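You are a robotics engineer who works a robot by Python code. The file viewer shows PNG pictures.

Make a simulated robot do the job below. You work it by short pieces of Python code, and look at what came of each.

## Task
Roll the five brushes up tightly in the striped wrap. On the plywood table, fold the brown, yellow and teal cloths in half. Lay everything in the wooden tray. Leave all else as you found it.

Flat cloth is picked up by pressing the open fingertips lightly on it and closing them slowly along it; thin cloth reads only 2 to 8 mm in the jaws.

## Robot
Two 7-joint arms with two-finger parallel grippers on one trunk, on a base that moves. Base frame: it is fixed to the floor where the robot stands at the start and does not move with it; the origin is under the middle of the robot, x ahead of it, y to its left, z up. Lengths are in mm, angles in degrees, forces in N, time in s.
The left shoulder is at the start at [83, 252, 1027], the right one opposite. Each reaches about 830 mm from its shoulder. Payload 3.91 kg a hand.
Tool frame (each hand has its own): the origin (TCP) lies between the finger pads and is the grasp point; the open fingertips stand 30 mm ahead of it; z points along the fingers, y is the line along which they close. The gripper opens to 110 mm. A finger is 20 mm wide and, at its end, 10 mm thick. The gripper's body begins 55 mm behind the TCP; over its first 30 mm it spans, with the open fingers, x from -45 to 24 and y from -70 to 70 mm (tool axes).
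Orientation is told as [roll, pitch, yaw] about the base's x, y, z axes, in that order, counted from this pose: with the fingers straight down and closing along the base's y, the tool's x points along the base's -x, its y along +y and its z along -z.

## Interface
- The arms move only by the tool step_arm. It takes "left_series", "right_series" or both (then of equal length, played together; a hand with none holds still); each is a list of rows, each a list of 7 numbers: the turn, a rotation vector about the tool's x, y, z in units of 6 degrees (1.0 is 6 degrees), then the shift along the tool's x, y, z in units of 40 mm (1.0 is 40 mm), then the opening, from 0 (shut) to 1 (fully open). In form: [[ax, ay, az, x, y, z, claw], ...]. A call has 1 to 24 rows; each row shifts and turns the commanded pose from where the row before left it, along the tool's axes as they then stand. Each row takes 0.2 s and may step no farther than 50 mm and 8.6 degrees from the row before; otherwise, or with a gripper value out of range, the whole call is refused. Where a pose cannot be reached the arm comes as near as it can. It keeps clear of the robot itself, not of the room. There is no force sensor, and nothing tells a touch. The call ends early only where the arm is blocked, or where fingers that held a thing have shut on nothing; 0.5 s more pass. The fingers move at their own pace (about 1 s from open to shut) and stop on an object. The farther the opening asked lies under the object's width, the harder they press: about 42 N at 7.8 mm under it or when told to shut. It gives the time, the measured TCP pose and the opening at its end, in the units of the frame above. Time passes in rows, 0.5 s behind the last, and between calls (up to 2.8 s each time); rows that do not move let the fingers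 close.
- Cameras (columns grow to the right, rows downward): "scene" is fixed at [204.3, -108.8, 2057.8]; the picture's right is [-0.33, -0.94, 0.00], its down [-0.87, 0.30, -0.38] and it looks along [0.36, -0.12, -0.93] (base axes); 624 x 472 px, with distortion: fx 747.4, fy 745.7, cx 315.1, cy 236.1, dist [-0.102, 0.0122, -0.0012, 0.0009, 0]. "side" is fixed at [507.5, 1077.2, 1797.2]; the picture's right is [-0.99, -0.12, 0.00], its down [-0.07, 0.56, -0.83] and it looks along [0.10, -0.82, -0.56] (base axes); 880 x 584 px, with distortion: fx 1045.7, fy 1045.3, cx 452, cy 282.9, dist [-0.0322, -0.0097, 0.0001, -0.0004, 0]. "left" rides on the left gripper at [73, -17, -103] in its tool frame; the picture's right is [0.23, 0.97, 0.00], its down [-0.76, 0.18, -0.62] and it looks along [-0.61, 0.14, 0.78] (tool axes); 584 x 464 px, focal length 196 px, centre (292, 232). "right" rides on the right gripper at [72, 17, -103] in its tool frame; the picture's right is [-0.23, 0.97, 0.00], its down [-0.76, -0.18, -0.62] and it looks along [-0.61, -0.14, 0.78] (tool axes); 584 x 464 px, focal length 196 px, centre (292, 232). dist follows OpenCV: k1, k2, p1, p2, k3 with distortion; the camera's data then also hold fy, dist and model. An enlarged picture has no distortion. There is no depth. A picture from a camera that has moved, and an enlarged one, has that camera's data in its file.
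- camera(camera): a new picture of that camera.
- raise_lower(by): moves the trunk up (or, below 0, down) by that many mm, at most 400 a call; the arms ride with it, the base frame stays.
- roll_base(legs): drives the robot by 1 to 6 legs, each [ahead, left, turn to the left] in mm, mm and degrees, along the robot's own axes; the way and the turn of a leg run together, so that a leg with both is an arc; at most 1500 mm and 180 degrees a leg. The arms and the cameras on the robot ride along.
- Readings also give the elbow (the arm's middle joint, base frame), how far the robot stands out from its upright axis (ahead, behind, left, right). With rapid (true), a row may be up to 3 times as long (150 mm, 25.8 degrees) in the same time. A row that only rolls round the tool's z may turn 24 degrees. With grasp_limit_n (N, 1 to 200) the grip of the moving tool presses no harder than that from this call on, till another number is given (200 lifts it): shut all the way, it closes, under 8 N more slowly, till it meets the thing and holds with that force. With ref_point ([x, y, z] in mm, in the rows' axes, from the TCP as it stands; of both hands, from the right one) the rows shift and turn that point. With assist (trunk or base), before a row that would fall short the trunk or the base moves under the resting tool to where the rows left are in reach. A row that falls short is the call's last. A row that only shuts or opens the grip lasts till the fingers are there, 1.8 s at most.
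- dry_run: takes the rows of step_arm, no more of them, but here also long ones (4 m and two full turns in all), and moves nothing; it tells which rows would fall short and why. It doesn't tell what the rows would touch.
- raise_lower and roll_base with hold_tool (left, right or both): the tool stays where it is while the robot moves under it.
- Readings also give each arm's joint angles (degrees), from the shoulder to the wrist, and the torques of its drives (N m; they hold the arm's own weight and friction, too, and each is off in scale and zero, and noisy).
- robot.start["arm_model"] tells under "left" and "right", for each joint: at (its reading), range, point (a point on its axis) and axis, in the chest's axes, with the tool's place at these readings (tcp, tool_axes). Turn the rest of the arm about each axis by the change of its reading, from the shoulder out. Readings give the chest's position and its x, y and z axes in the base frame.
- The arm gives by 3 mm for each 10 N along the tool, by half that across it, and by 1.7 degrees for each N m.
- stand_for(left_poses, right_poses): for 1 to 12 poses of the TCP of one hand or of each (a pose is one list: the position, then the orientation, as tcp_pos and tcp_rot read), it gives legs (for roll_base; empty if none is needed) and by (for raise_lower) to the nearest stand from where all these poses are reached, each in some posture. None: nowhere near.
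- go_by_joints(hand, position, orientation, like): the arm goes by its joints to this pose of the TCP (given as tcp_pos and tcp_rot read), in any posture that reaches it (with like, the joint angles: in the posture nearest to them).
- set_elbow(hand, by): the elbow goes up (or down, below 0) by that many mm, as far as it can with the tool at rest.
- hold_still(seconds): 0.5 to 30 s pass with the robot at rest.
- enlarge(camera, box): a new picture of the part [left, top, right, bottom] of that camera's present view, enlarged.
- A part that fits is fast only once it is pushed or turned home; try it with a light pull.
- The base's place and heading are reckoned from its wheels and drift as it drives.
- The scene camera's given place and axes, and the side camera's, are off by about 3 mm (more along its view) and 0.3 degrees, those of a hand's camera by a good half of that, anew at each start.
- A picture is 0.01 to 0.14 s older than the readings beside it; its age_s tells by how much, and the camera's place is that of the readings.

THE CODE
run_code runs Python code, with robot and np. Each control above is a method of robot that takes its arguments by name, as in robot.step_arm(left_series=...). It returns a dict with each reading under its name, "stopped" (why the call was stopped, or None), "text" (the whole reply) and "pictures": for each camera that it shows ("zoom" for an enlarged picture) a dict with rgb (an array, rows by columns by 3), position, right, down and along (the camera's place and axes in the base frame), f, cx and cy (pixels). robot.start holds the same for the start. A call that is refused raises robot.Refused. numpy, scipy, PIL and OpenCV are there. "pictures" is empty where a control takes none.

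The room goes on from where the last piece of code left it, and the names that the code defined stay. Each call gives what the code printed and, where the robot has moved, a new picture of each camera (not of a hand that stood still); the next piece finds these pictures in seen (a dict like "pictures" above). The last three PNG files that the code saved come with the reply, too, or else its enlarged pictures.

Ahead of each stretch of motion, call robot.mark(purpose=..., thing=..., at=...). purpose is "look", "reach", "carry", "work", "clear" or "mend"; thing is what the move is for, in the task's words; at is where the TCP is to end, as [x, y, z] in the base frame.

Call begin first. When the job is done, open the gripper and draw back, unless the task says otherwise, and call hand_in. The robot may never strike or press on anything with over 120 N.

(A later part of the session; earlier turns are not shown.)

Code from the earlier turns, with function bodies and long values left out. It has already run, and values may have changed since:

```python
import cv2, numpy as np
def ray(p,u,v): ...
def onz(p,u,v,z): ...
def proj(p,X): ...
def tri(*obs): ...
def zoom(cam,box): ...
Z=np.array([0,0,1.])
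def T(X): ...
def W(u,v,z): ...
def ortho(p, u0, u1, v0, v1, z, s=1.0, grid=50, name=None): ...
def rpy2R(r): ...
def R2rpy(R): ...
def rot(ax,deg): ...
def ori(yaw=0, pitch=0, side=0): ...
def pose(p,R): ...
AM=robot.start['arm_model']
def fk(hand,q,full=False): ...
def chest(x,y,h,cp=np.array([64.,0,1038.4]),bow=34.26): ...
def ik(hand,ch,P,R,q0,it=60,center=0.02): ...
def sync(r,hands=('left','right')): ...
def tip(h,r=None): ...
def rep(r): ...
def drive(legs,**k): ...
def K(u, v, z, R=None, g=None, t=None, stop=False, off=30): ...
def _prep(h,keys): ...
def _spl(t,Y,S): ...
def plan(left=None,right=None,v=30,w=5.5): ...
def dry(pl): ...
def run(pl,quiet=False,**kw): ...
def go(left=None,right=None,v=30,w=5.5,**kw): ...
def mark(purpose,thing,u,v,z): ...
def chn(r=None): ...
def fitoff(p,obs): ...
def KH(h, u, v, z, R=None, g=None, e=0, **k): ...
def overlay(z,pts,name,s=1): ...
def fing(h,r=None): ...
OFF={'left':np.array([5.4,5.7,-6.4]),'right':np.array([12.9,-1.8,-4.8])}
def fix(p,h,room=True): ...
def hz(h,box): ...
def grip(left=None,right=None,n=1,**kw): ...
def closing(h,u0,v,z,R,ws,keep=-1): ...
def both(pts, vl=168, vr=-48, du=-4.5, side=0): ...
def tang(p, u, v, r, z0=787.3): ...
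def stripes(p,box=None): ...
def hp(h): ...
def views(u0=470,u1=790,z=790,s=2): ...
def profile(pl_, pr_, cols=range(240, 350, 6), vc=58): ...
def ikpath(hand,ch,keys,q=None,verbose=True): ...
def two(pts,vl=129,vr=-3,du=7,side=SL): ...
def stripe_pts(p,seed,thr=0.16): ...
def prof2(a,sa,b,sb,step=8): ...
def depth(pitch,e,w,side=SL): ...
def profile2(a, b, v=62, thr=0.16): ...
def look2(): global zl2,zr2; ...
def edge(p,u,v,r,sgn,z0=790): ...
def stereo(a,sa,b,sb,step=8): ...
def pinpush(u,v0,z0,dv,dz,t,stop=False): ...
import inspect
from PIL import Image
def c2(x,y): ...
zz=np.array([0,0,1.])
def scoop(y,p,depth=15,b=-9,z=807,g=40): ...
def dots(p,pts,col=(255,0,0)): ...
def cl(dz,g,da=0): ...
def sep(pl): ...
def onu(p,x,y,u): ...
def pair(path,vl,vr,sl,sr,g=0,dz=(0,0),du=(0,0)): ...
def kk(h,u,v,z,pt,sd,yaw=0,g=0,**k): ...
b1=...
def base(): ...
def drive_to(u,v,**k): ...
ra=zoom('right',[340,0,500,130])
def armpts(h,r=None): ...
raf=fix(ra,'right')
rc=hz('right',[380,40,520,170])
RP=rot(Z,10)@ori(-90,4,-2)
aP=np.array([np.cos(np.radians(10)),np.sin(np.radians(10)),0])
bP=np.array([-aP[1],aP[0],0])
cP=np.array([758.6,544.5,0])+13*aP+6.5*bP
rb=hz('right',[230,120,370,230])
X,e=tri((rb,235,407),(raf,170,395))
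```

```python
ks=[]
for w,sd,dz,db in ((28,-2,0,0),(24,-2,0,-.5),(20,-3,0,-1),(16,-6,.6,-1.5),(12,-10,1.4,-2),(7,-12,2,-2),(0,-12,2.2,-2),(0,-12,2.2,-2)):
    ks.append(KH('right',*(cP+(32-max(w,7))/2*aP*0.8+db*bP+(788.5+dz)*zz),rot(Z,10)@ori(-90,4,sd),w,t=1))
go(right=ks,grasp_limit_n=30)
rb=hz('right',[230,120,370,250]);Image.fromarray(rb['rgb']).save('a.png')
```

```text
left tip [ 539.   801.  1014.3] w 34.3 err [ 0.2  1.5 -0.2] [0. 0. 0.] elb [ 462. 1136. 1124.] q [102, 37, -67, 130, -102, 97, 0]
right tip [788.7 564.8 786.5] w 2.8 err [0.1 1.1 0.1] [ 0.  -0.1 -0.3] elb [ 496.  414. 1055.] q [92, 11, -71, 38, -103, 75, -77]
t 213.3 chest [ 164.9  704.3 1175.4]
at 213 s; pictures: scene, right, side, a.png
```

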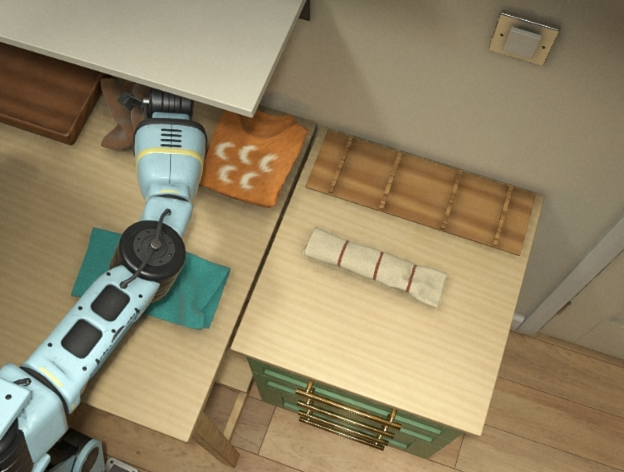

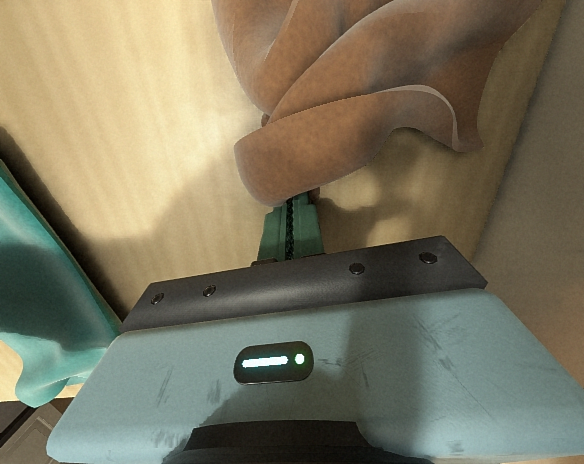

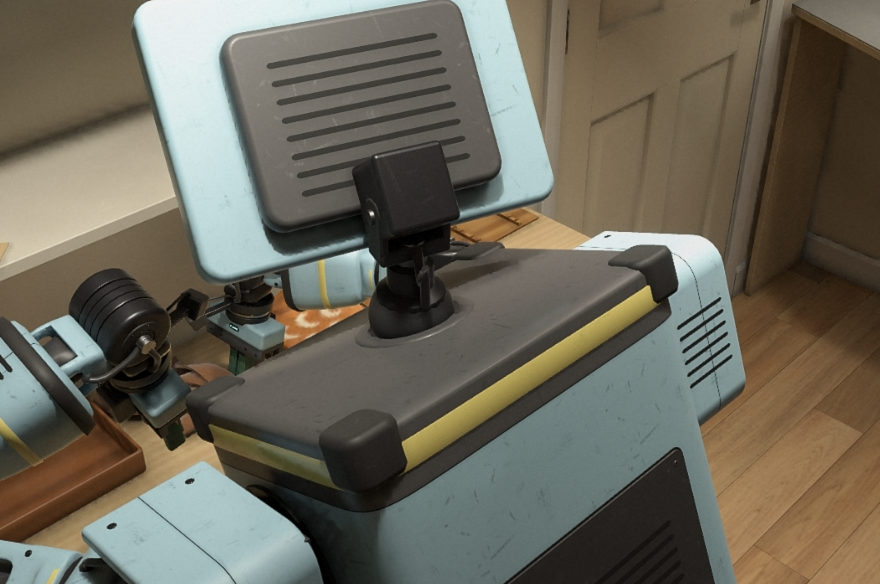

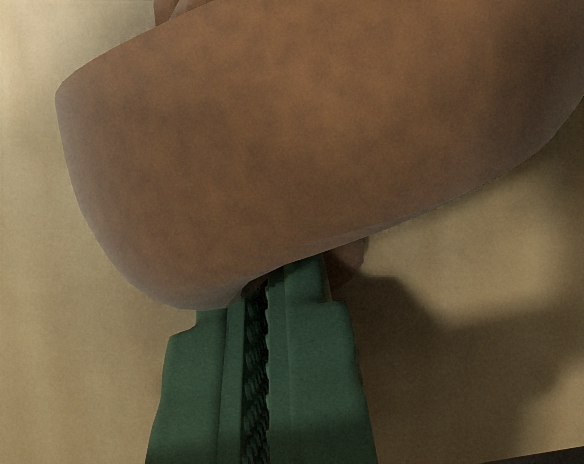

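```python
Rr=[KH('right',750,560,840,rot(Z,8)@ori(-90,6,-10),0),KH('right',665,615,905,rot(Z,4)@ori(-90,15,-8),0),KH('right',590,680,1020,ori(-90,10,-5),0),KH('right',545,715,1170,ori(-90,0,-3),0)]
L=[KH('left',540,810,1012,ori(90,14,18),36),KH('left',535,870,1000,ori(90,10,35),40),KH('left',535,930,970,ori(90,5,58),45),KH('left',535,940,950,ori(90,0,75),50)]
pl=plan(left=L,right=Rr,v=28);d=dry(pl);print(d['text'][:300])
if 'every row' in d['text']:
    mark('work','brown cloth',545,715,1170);run(pl)
```

```text
dry 17 rows: every row is in reach
every row is in reach
left tip [533.7 960.5 943.7] w 49.2 err [-0.2  0.9 -0.4] [ 0.2  0.1 -0.1] elb [ 255. 1273. 1088.] q [56, 76, -52, 104, -26, 62, -99]
right tip [ 553.4  727.5 1165.2] w 2.5 err [ 0.4  1.8 -0.5] [-0.3 -0.1 -0. ] elb [ 489.  427. 1299.] q [136, 9, -80, 88, -68, 102, -7]
t 217.2 chest [ 165.3  704.3 1175.1]
at 217 s; pictures: scene, right, left, side
```

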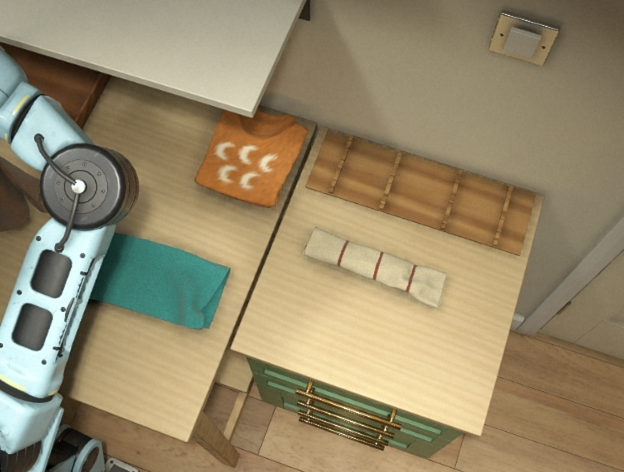

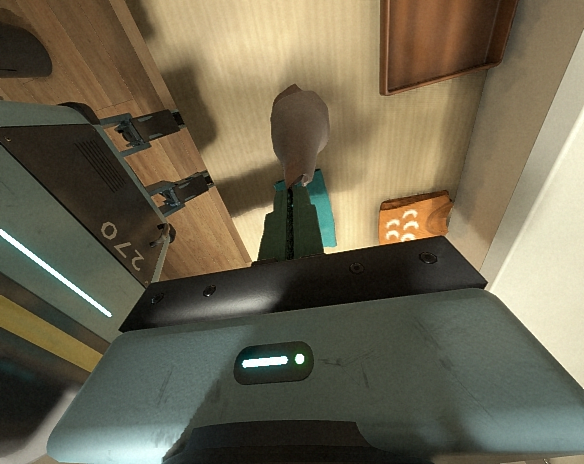

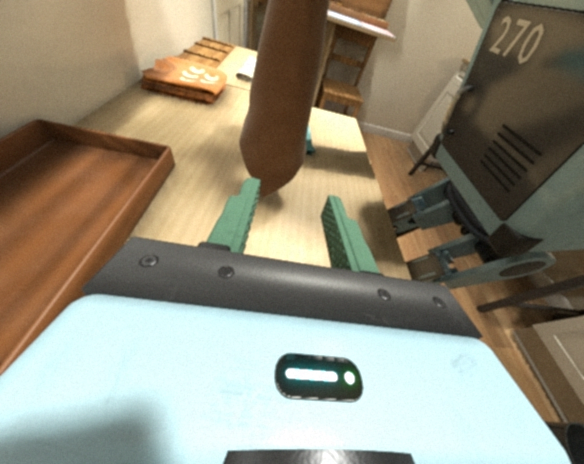

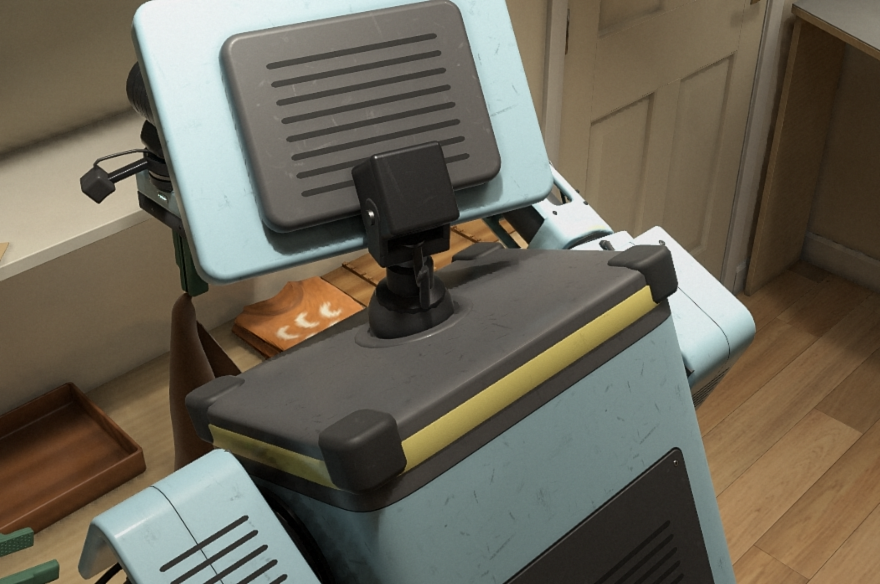

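```python
lc=hz('left',[170,0,400,215]);rc=hz('right',[235,70,365,215]);sc_=zoom('scene',[0,140,110,250]);sd_=zoom('side',[110,260,300,490])
Image.fromarray(np.hstack([lc['rgb'],rc['rgb']])).save('a.png');Image.fromarray(sc_['rgb']).save('b.png');Image.fromarray(sd_['rgb']).save('c.png')
```

```text
at 221 s; pictures: a.png, b.png, c.png
```

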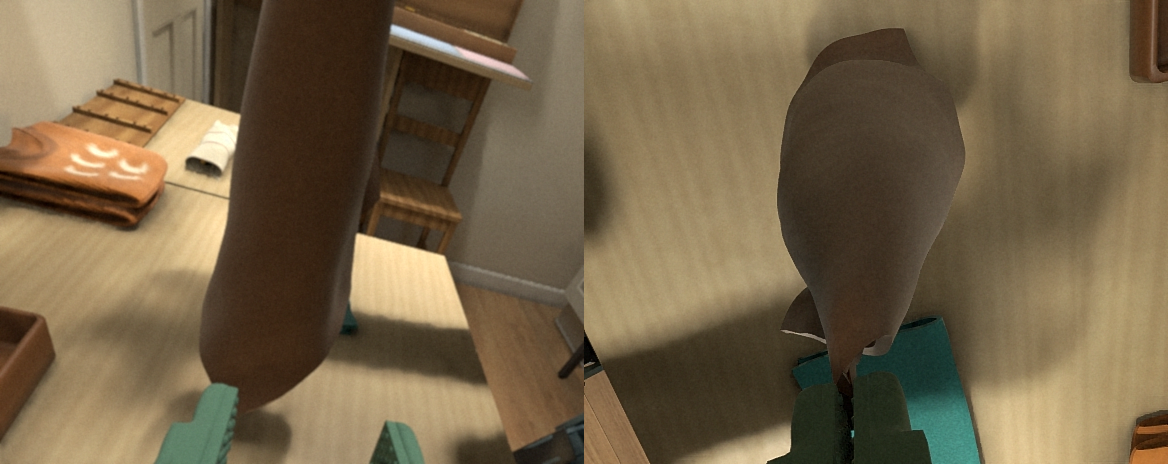

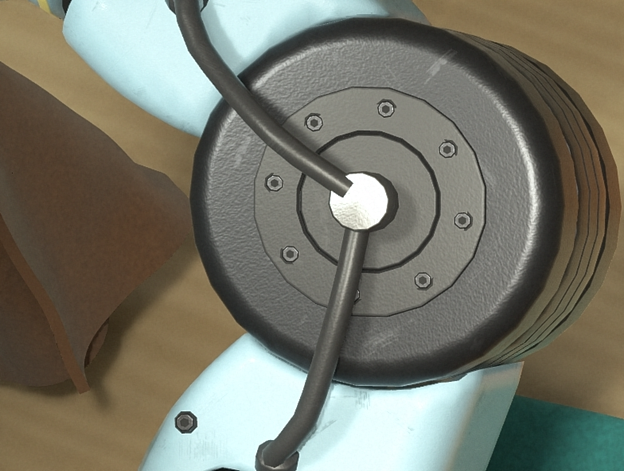

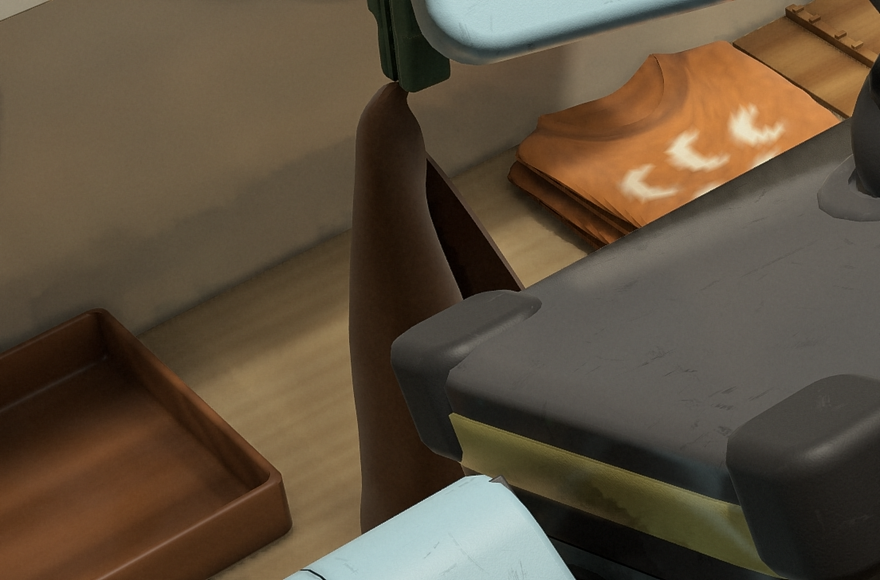

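```python
X,e=tri((rc,196,331),(sc_,85,393));print(T(X),e);Q1=T(X)
rd=hz('right',[265,155,325,210]);se=zoom('scene',[0,150,80,240]);sf=zoom('side',[160,270,240,350])
def br(im,g=0.6): return (255*(im/255.)**g).astype(np.uint8)
Image.fromarray(br(rd['rgb'])).save('a.png');Image.fromarray(br(se['rgb'])).save('b.png');Image.fromarray(br(sf['rgb'],.5)).save('c.png')
```

```text
[493.3 667.7 941.3] [4.2, 4.2]
at 225 s; pictures: a.png, b.png, c.png
```

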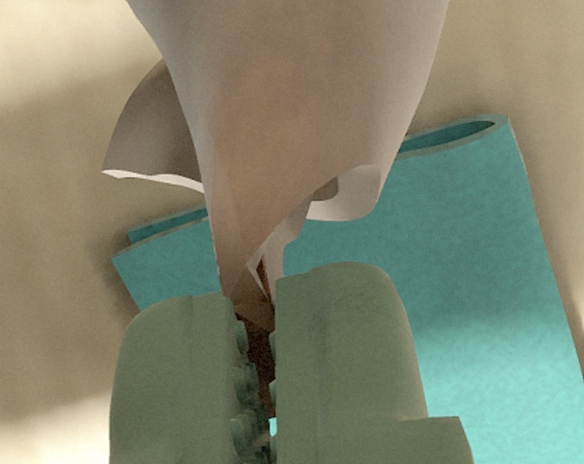

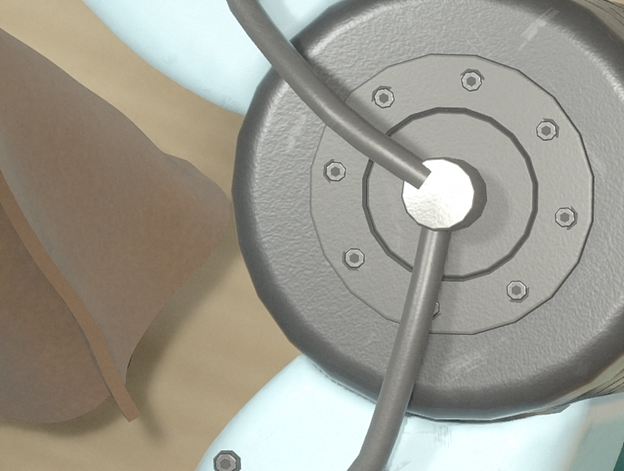

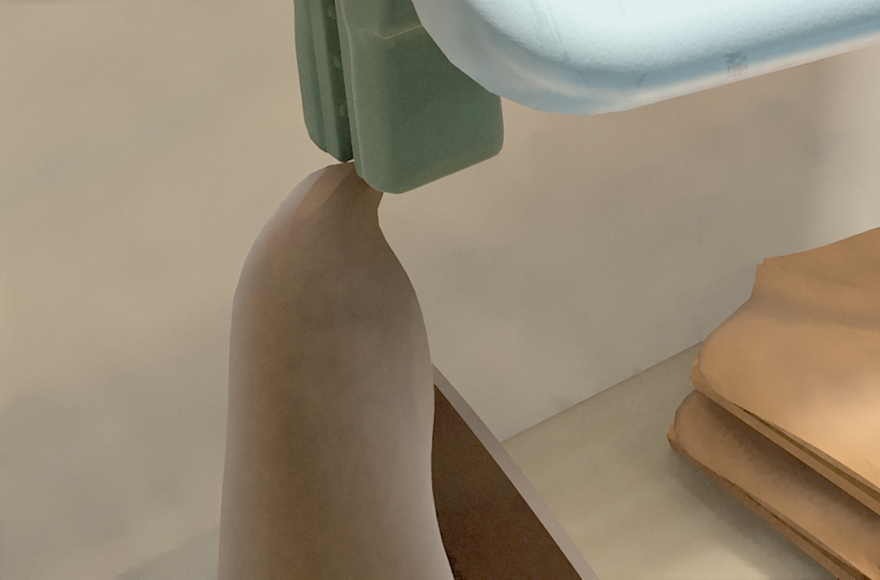

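```python
print(AM['right']['range'])
for (u,v,dl,az) in ((450,760,195,-35),(480,740,185,-35),(430,780,205,-30)):
    Rr=[KH('right',(545+u)/2,(715+v)/2,1170,ori(-90+dl/3,0,-2),0),KH('right',u+15,v-8,1170,ori(-90+2*dl/3,0,-1),0),KH('right',u,v,1170,ori(-90+dl,0,0),0)]
    a=np.radians(-135+dl);q=np.array([u+70*np.cos(a),v+70*np.sin(a),941]);RL=rot(Z,az)@ori(90,0,85);f=T(RL[:,2])
    L=[KH('left',*(q-110*f),RL,50),KH('left',*(q+15*f),RL,50)]
    try:
        pl=plan(left=L,right=Rr,w=8);d=dry(pl);print(u,v,dl,len(pl['right'][0]),d['text'][:400])
    except Exception as e: print(e)
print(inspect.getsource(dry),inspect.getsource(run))
```

```text
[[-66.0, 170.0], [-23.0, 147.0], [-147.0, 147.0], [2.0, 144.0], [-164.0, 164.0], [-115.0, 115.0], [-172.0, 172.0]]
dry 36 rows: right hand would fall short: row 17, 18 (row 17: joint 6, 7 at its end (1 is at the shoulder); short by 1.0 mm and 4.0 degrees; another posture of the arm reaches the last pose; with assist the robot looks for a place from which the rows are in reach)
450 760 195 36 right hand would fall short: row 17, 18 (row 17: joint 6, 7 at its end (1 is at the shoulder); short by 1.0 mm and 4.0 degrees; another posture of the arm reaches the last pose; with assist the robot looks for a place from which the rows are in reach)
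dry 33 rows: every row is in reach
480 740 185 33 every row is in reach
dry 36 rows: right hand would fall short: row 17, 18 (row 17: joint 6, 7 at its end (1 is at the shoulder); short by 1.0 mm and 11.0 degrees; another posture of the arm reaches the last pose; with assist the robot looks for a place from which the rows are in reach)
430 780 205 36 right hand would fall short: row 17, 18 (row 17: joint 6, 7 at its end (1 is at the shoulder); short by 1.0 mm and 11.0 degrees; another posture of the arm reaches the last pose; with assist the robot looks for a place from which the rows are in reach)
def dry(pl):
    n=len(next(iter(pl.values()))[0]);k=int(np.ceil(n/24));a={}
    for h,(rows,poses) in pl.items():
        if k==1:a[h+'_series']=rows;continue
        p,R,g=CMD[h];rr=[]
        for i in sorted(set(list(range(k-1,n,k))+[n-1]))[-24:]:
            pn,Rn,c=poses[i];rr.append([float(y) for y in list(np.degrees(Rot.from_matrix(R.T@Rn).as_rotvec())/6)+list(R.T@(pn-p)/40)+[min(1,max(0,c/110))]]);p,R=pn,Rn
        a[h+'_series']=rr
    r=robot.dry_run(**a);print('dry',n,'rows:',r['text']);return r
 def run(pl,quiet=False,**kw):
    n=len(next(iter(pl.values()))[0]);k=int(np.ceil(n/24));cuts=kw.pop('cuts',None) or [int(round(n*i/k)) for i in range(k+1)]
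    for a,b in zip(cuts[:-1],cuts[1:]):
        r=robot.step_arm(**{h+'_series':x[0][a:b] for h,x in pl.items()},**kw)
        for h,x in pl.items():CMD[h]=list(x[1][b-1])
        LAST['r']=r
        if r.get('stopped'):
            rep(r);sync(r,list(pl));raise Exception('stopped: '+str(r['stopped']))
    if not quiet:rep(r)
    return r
at 225 s; pictures: scene, side
```

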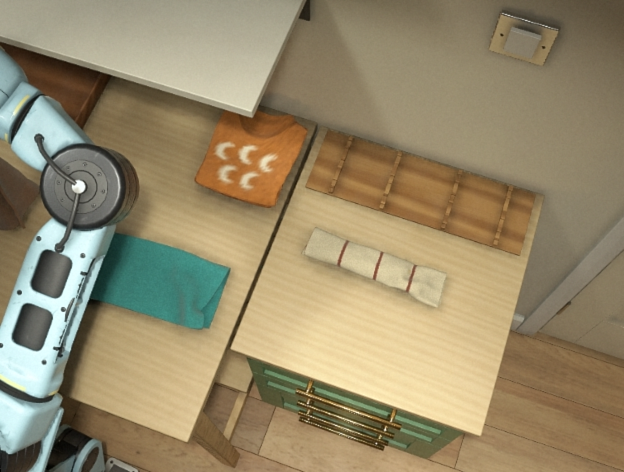

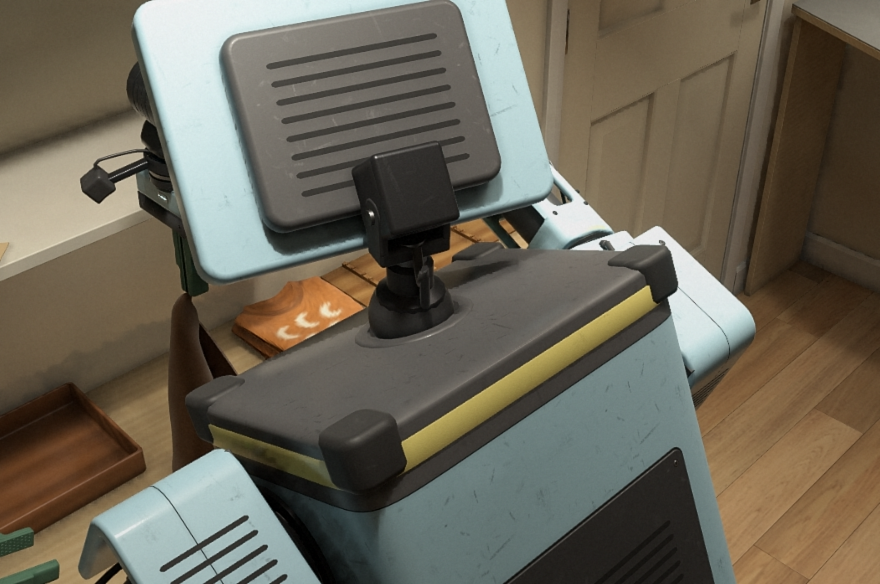

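```python
u,v,dl,az=480,740,185,-35
Rr=[KH('right',(545+u)/2,(715+v)/2,1170,ori(-90+dl/3,0,-2),0),KH('right',u+15,v-8,1170,ori(-90+2*dl/3,0,-1),0),KH('right',u,v,1170,ori(-90+dl,0,0),0)]
a=np.radians(-135+dl);q=np.array([u+70*np.cos(a),v+70*np.sin(a),941]);RL=rot(Z,az)@ori(90,0,85);f=T(RL[:,2])
L=[KH('left',*(q-105*f),RL,50,t=20)]
pl=plan(left=L,right=Rr,w=8);d=dry(pl)
if 'every row' in d['text']:
    mark('reach','brown cloth',*q);run(pl,cuts=[0,len(pl['right'][0])] if len(pl['right'][0])<=24 else None)
    lc=hz('left',[150,0,420,230]);rc=hz('right',[225,70,375,215])
    Image.fromarray(br(np.hstack([lc['rgb'],rc['rgb']]),.7)).save('a.png')
```

```text
dry 30 rows: every row is in reach
left tip [583.8 899.5 943.5] w 49.2 err [-0.3  0.8 -0.9] [0.  0.  0.2] elb [ 413. 1146. 1016.] q [77, 39, -59, 63, -35, 106, -99]
right tip [ 487.   752.4 1164.8] w 2.3 err [-1.   1.5 -0.9] [ 0.2 -0.1 -2.3] elb [ 507.  477. 1246.] q [125, 0, -63, 95, -75, 115, -172]
t 232.3 chest [ 164.8  704.3 1176.4]
at 233 s; pictures: scene, right, left, side, a.png
```

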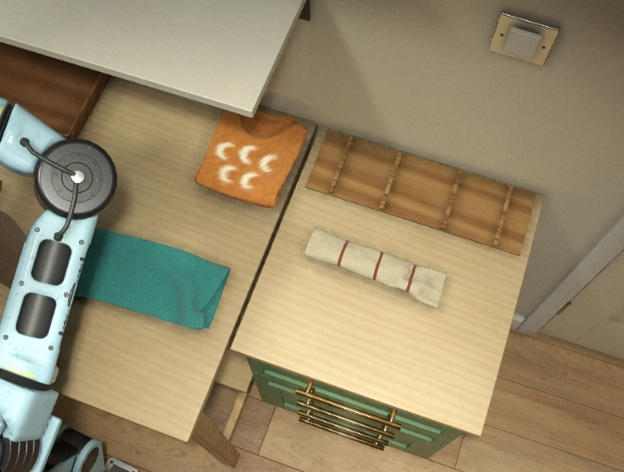

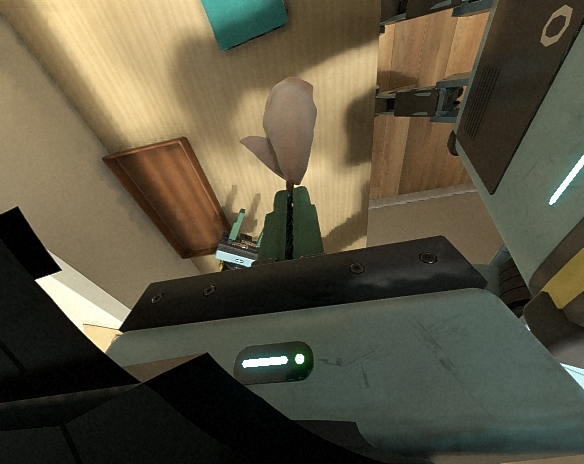

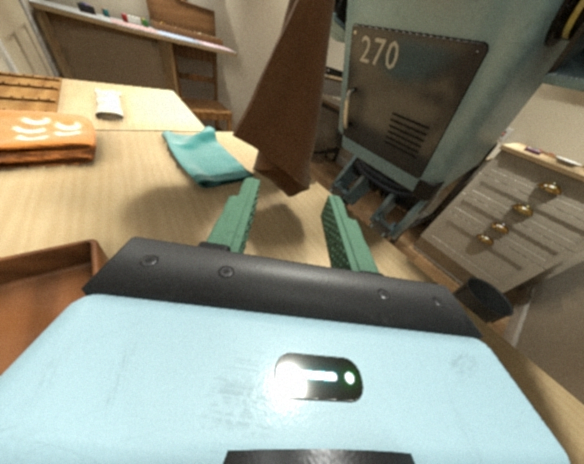

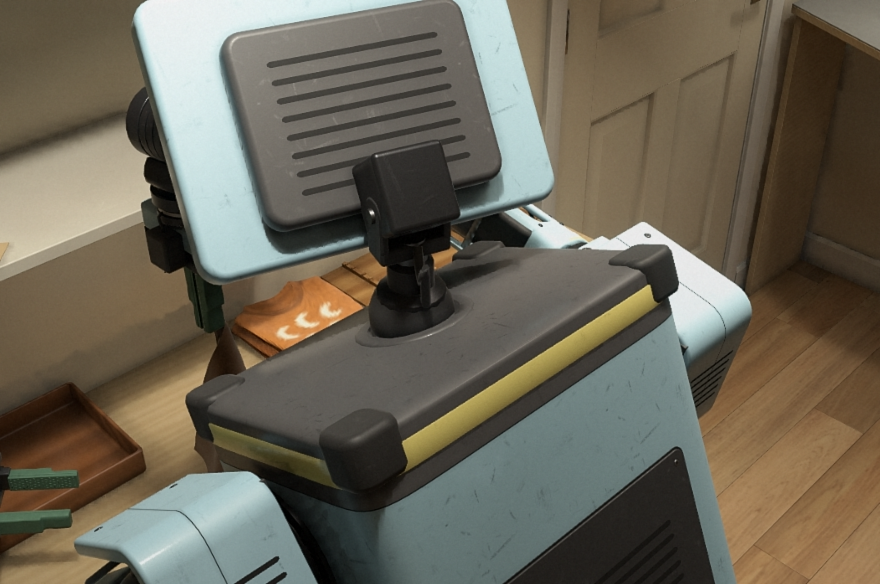

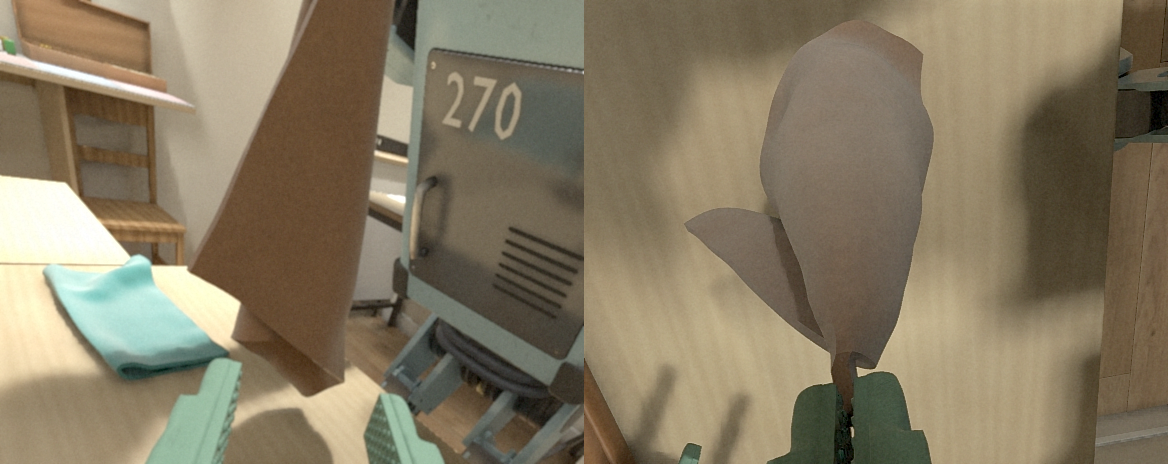

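```python
X,e=tri((lc,188,270),(rc,101,226));print(T(X),e);Q1=T(X)
for n,(x,y) in dict(bot=(308,397),b2=(344,380),b3=(234,338)).items(): print(n,T(onz(lc,x,y,790)).round(),T(onz(lc,x,y,820)).round())
rd=hz('right',[265,160,325,215]);sf=zoom('side',[175,300,265,390]);ld=hz('left',[220,90,330,200])
Image.fromarray(br(rd['rgb'])).save('a.png');Image.fromarray(br(sf['rgb'],.5)).save('b.png');Image.fromarray(br(ld['rgb'],.6)).save('c.png')
```

```text
[573.6 738.1 941.5] [0.2, 0.2]
bot [413. 694. 790.] [445. 729. 820.]
b2 [346. 675. 790.] [386. 712. 820.]
b3 [438. 557. 790.] [466. 609. 820.]
at 233 s; pictures: a.png, b.png, c.png
```

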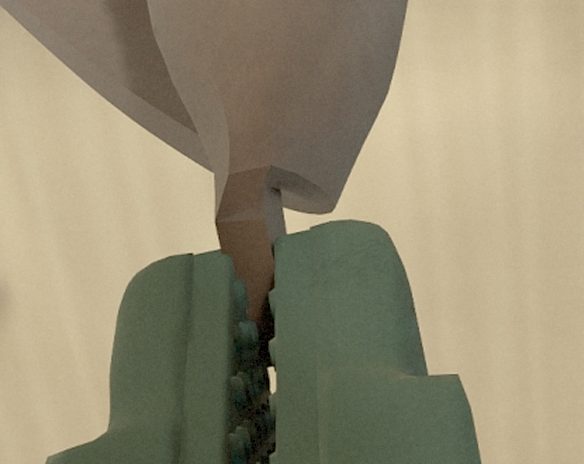

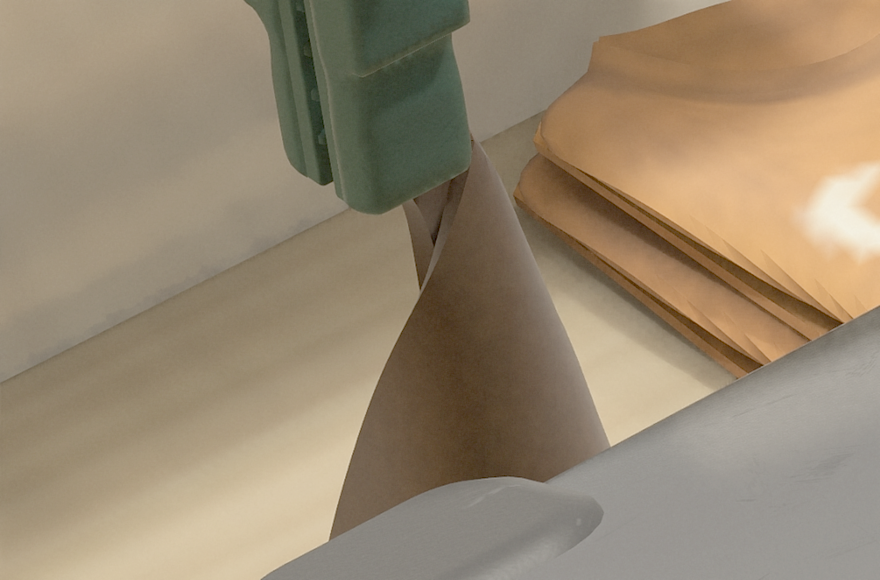

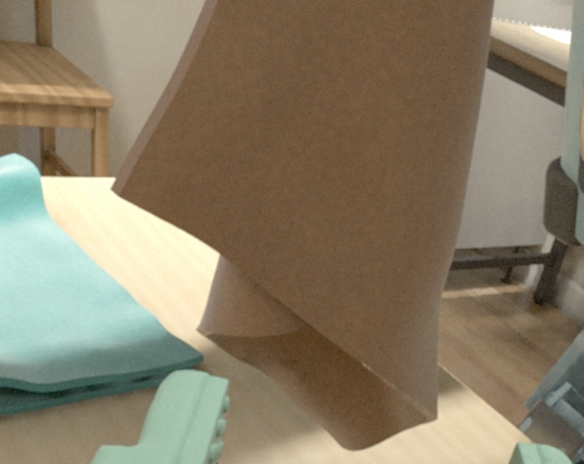

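```python
lc=hz('left',[150,0,420,230]);rc=hz('right',[225,70,375,215])
def curve_tri(p1,pts1,p2,pts2,n=200):
    # match each point of p1 with the nearest ray of a polyline in p2
    P=np.array(pts2,float);s=np.r_[0,np.cumsum(np.linalg.norm(np.diff(P,axis=0),axis=1))];t=np.linspace(0,s[-1],n)
    Q=np.c_[np.interp(t,s,P[:,0]),np.interp(t,s,P[:,1])];out=[]
    for x,y in pts1:
        c=[tri((p1,x,y),(p2,a,b)) for a,b in Q];i=int(np.argmin([np.linalg.norm(np.cross(ray(p1,x,y)[1],X-ray(p1,x,y)[0])) for X,e in c]));out.append((T(c[i][0]).round(),c[i][1][0]))
    return out
print('long',curve_tri(lc,[(188,270),(215,215),(240,165),(265,110)],rc,[(101,226),(130,256),(170,293),(205,322),(243,350)]))
print('low',curve_tri(lc,[(215,286),(243,303),(270,324)],rc,[(101,226),(120,211),(145,208),(195,217)]))
for a in ((308,397),(344,380),(234,338)):
    for b in ((275,20),(338,52),(349,135)): X,e=tri((lc,*a),(rc,*b));print(a,b,T(X).round(),e)
Image.fromarray(br(np.hstack([lc['rgb'],rc['rgb']]),.7)).save('a.png')
Image.fromarray(br(ortho(rc,400,620,620,840,945,3,grid=20),.7)).save('b.png')
```

```text
long [(array([574., 738., 941.]), 0.2), (array([560., 740., 972.]), 0.0), (array([548., 742., 997.]), 0.1), (array([ 538.,  743., 1021.]), 0.0)]
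low [(array([555., 735., 931.]), 0.0), (array([537., 743., 923.]), 0.0), (array([524., 751., 913.]), 4.0)]
(308, 397) (275, 20) [446. 689. 801.] [27.2, 27.2]
(308, 397) (338, 52) [424. 698. 796.] [5.5, 5.5]
(308, 397) (349, 135) [436. 733. 820.] [9.5, 9.5]
(344, 380) (275, 20) [437. 702. 836.] [42.5, 42.5]
(344, 380) (338, 52) [415. 709. 827.] [22.6, 22.6]
(344, 380) (349, 135) [425. 739. 844.] [6.9, 6.9]
(234, 338) (275, 20) [479. 663. 848.] [15.2, 15.2]
(234, 338) (338, 52) [464. 676. 853.] [34.7, 34.7]
(234, 338) (349, 135) [473. 711. 875.] [44.3, 44.3]
at 233 s; pictures: a.png, b.png
```

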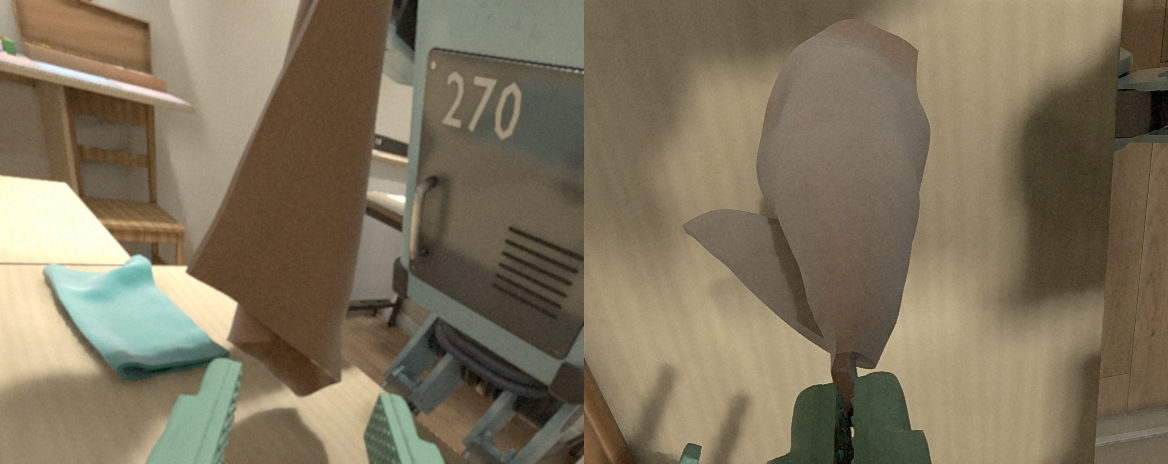

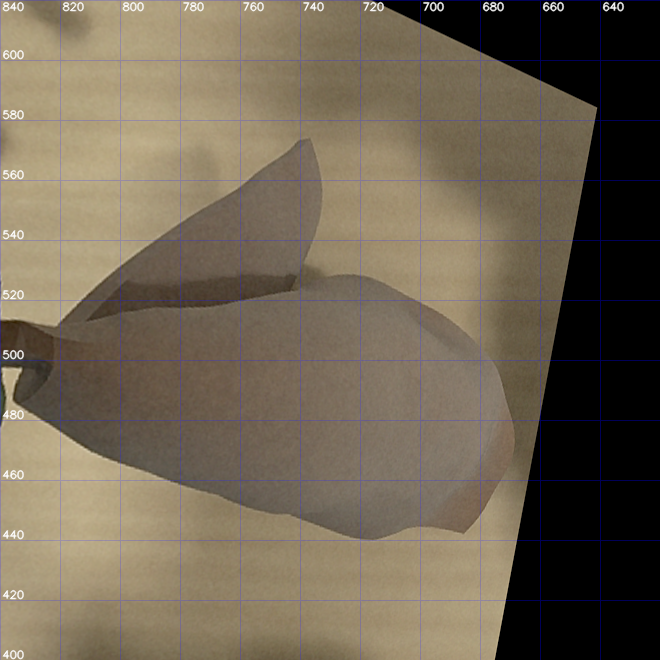

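```python
for az in (-43,-38):
    RL=rot(Z,az)@ori(90,0,84);f=T(RL[:,2]);c=np.array([f[1],-f[0],0]);c/=np.linalg.norm(c)
    g0=Q1+17*c+20*f+8*zz
    pl=plan(left=[KH('left',*(g0-60*f-6*c),RL,52),KH('left',*g0,RL,52,t=3)],v=24);d=dry(pl)
    if 'every row' in d['text']:break
print(f,c,g0)
if 'every row' in d['text']:
    run(pl)
    lc=hz('left',[200,90,390,250]);rc=hz('right',[205,90,355,215])
    Image.fromarray(br(np.hstack([lc['rgb'],rc['rgb']]),.7)).save('a.png')
```

```text
dry 7 rows: every row is in reach
[-0.7 -0.7 -0.1] [-0.7  0.7  0. ] [547.6 735.1 947.4]
left tip [546.7 755.5 940.9] w 52.2 err [ 0.   0.9 -0.6] [-0.  -0.2  0.1] elb [ 439. 1084.  994.] q [77, 27, -63, 72, -39, 95, -93]
right tip [ 486.9  752.2 1165. ] w 2.3 err [-1.1  1.3 -0.7] [ 0.2 -0.1 -2.4] elb [ 507.  477. 1246.] q [125, 0, -63, 95, -75, 115, -172]
t 234.8 chest [ 165.   704.3 1175.6]
at 235 s; pictures: scene, left, side, a.png
```

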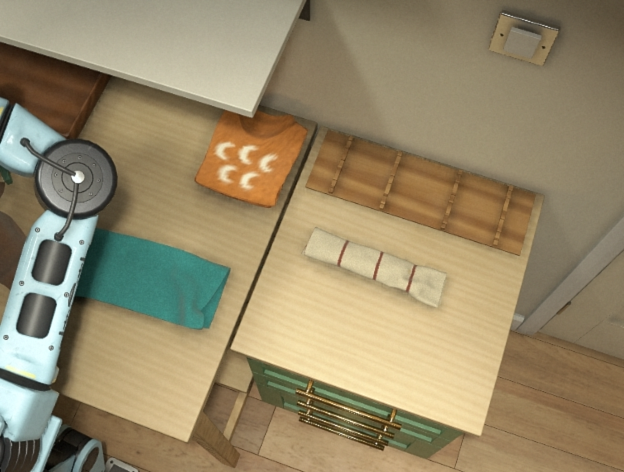

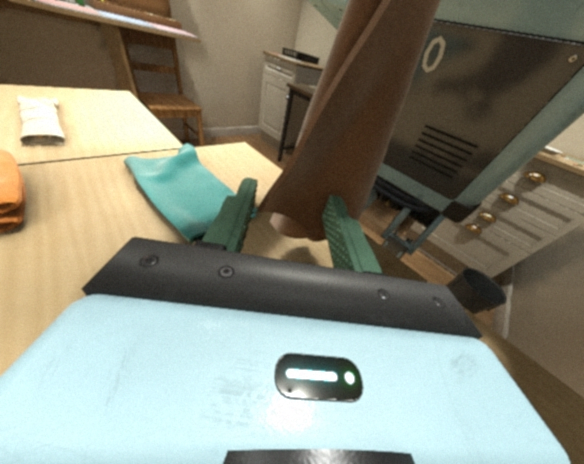

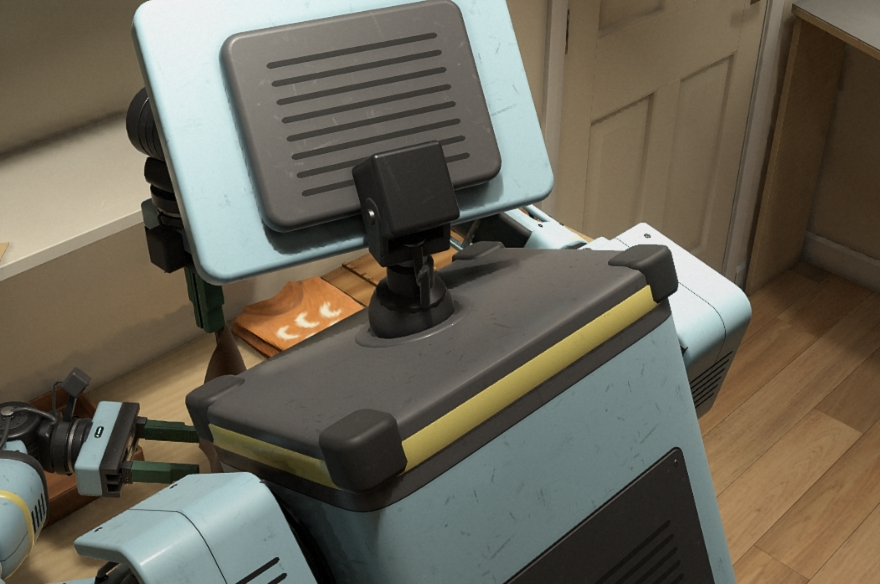

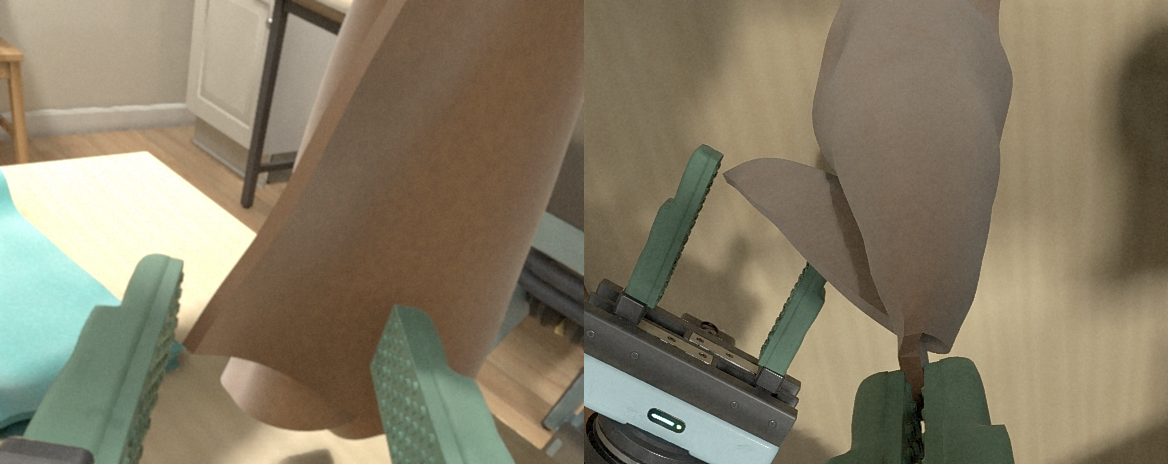

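```python
X,e=tri((lc,185,347),(rc,139,176));q=T(X);print(q,e,(q-g0)@f,(q-g0)@c,q[2]-g0[2])
for a,b in (((165,256),(122,146)),): X,e=tri((lc,*a),(rc,*b));print(T(X),e,(T(X)-g0)@f,(T(X)-g0)@c)
```

```text
[574.4 732.3 942.2] [0.8, 0.8] -15.607023880635426 -21.619997160044214 -5.168790480894927
[572.4 717.1 958.4] [0.3, 0.3] -4.826398703139131 -30.462366526141928
at 235 s; pictures: none, as the robot has not moved
```

```python
go(left=[KH('left',*(g0+5*f+1*c),RL,48,t=1),KH('left',*(g0+8*f+3*c),RL,34,t=1),KH('left',*(g0+9*f+5*c),RL,20,t=1),KH('left',*(g0+9*f+6*c),RL,8,t=1),KH('left',*(g0+9*f+6*c),RL,0,t=1),KH('left',*(g0+9*f+6*c),RL,0,t=2)],grasp_limit_n=25)
lc=hz('left',[200,90,390,250]);rc=hz('right',[205,90,355,215])
Image.fromarray(br(np.hstack([lc['rgb'],rc['rgb']]),.7)).save('a.png')
```

```text
left tip [535.9 753.  940.3] w 2.5 err [-0.2  0.9 -0.5] [-0.2  0.   0.1] elb [ 433. 1089.  990.] q [76, 28, -63, 75, -39, 93, -92]
right tip [ 486.9  752.2 1164.9] w 2.3 err [-1.1  1.3 -0.8] [ 0.2 -0.1 -2.4] elb [ 507.  477. 1246.] q [125, 0, -63, 95, -75, 115, -172]
t 238.1 chest [ 165.   704.3 1175.6]
at 239 s; pictures: scene, left, side, a.png
```

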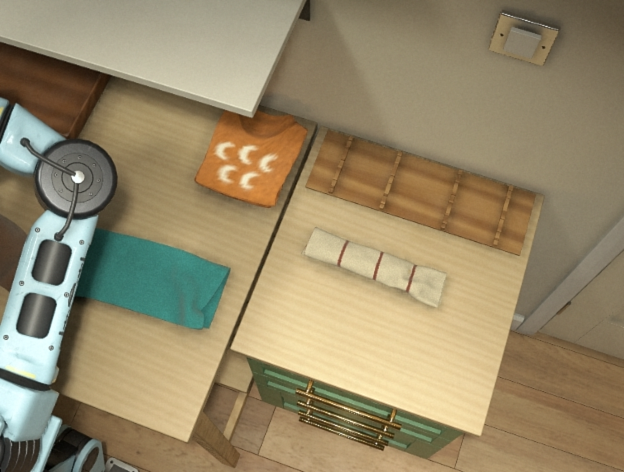

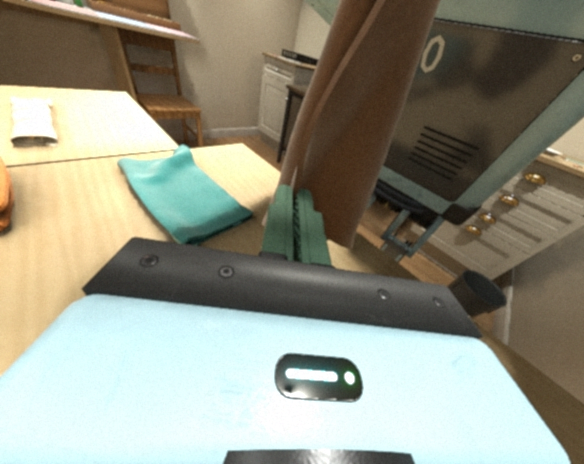

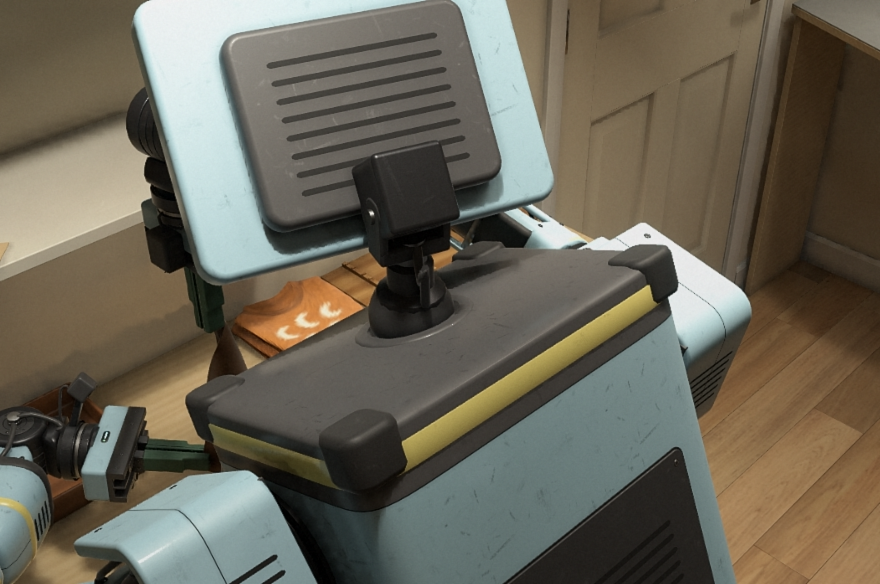

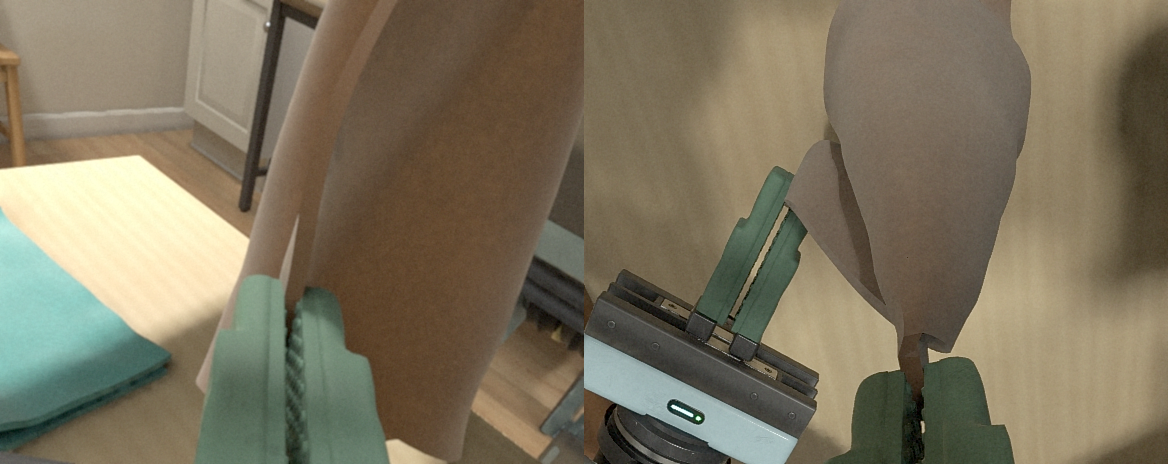

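```python
Rr=[KH('right',484,728,1178,ori(50,0,0),0),KH('right',490,702,1162,ori(-2,0,-2),0),KH('right',495,680,1135,ori(-50,0,-6),0),KH('right',500,665,1105,ori(-90,0,-12),0)]
L=[KH('left',548,802,982,rot(Z,-25)@ori(90,0,78),0),KH('left',530,857,1012,rot(Z,-10)@ori(90,0,62),0),KH('left',508,892,1060,rot(Z,-3)@ori(90,0,42),0),KH('left',500,893,1105,ori(90,0,20),0)]
pl=plan(left=L,right=Rr,w=7.9);d=dry(pl);print(sep(pl))
if 'every row' in d['text']:
    mark('work','brown cloth',500,780,1105);run(pl)
    lc=hz('left',[200,0,420,250]);rc=hz('right',[170,0,390,250])
    Image.fromarray(br(np.hstack([lc['rgb'],rc['rgb']]),.7)).save('a.png')
```

```text
dry 32 rows: every row is in reach
[230, 228, 226, 224, 222, 221, 220, 219, 218, 218, 217, 217, 218, 218, 219, 219, 219, 220, 220, 221, 222, 223, 224, 225, 225, 225, 225, 225, 225, 227, 228, 228]
left tip [ 499.5  913.3 1098.7] w 2.5 err [ 0.5  0.8 -0.5] [-0.  -0.1 -0.2] elb [ 371. 1233. 1168.] q [109, 60, -56, 126, -66, 96, -20]
right tip [ 503.8  676.9 1099.2] w 2.3 err [-4.4  1.1 -1.5] [ 0.1 -0.  -2.4] elb [ 430.  334. 1359.] q [153, 26, -106, 115, -55, 67, -7]
t 246.9 chest [ 165.2  704.2 1175.3]
at 248 s; pictures: scene, right, left, side, a.png
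```

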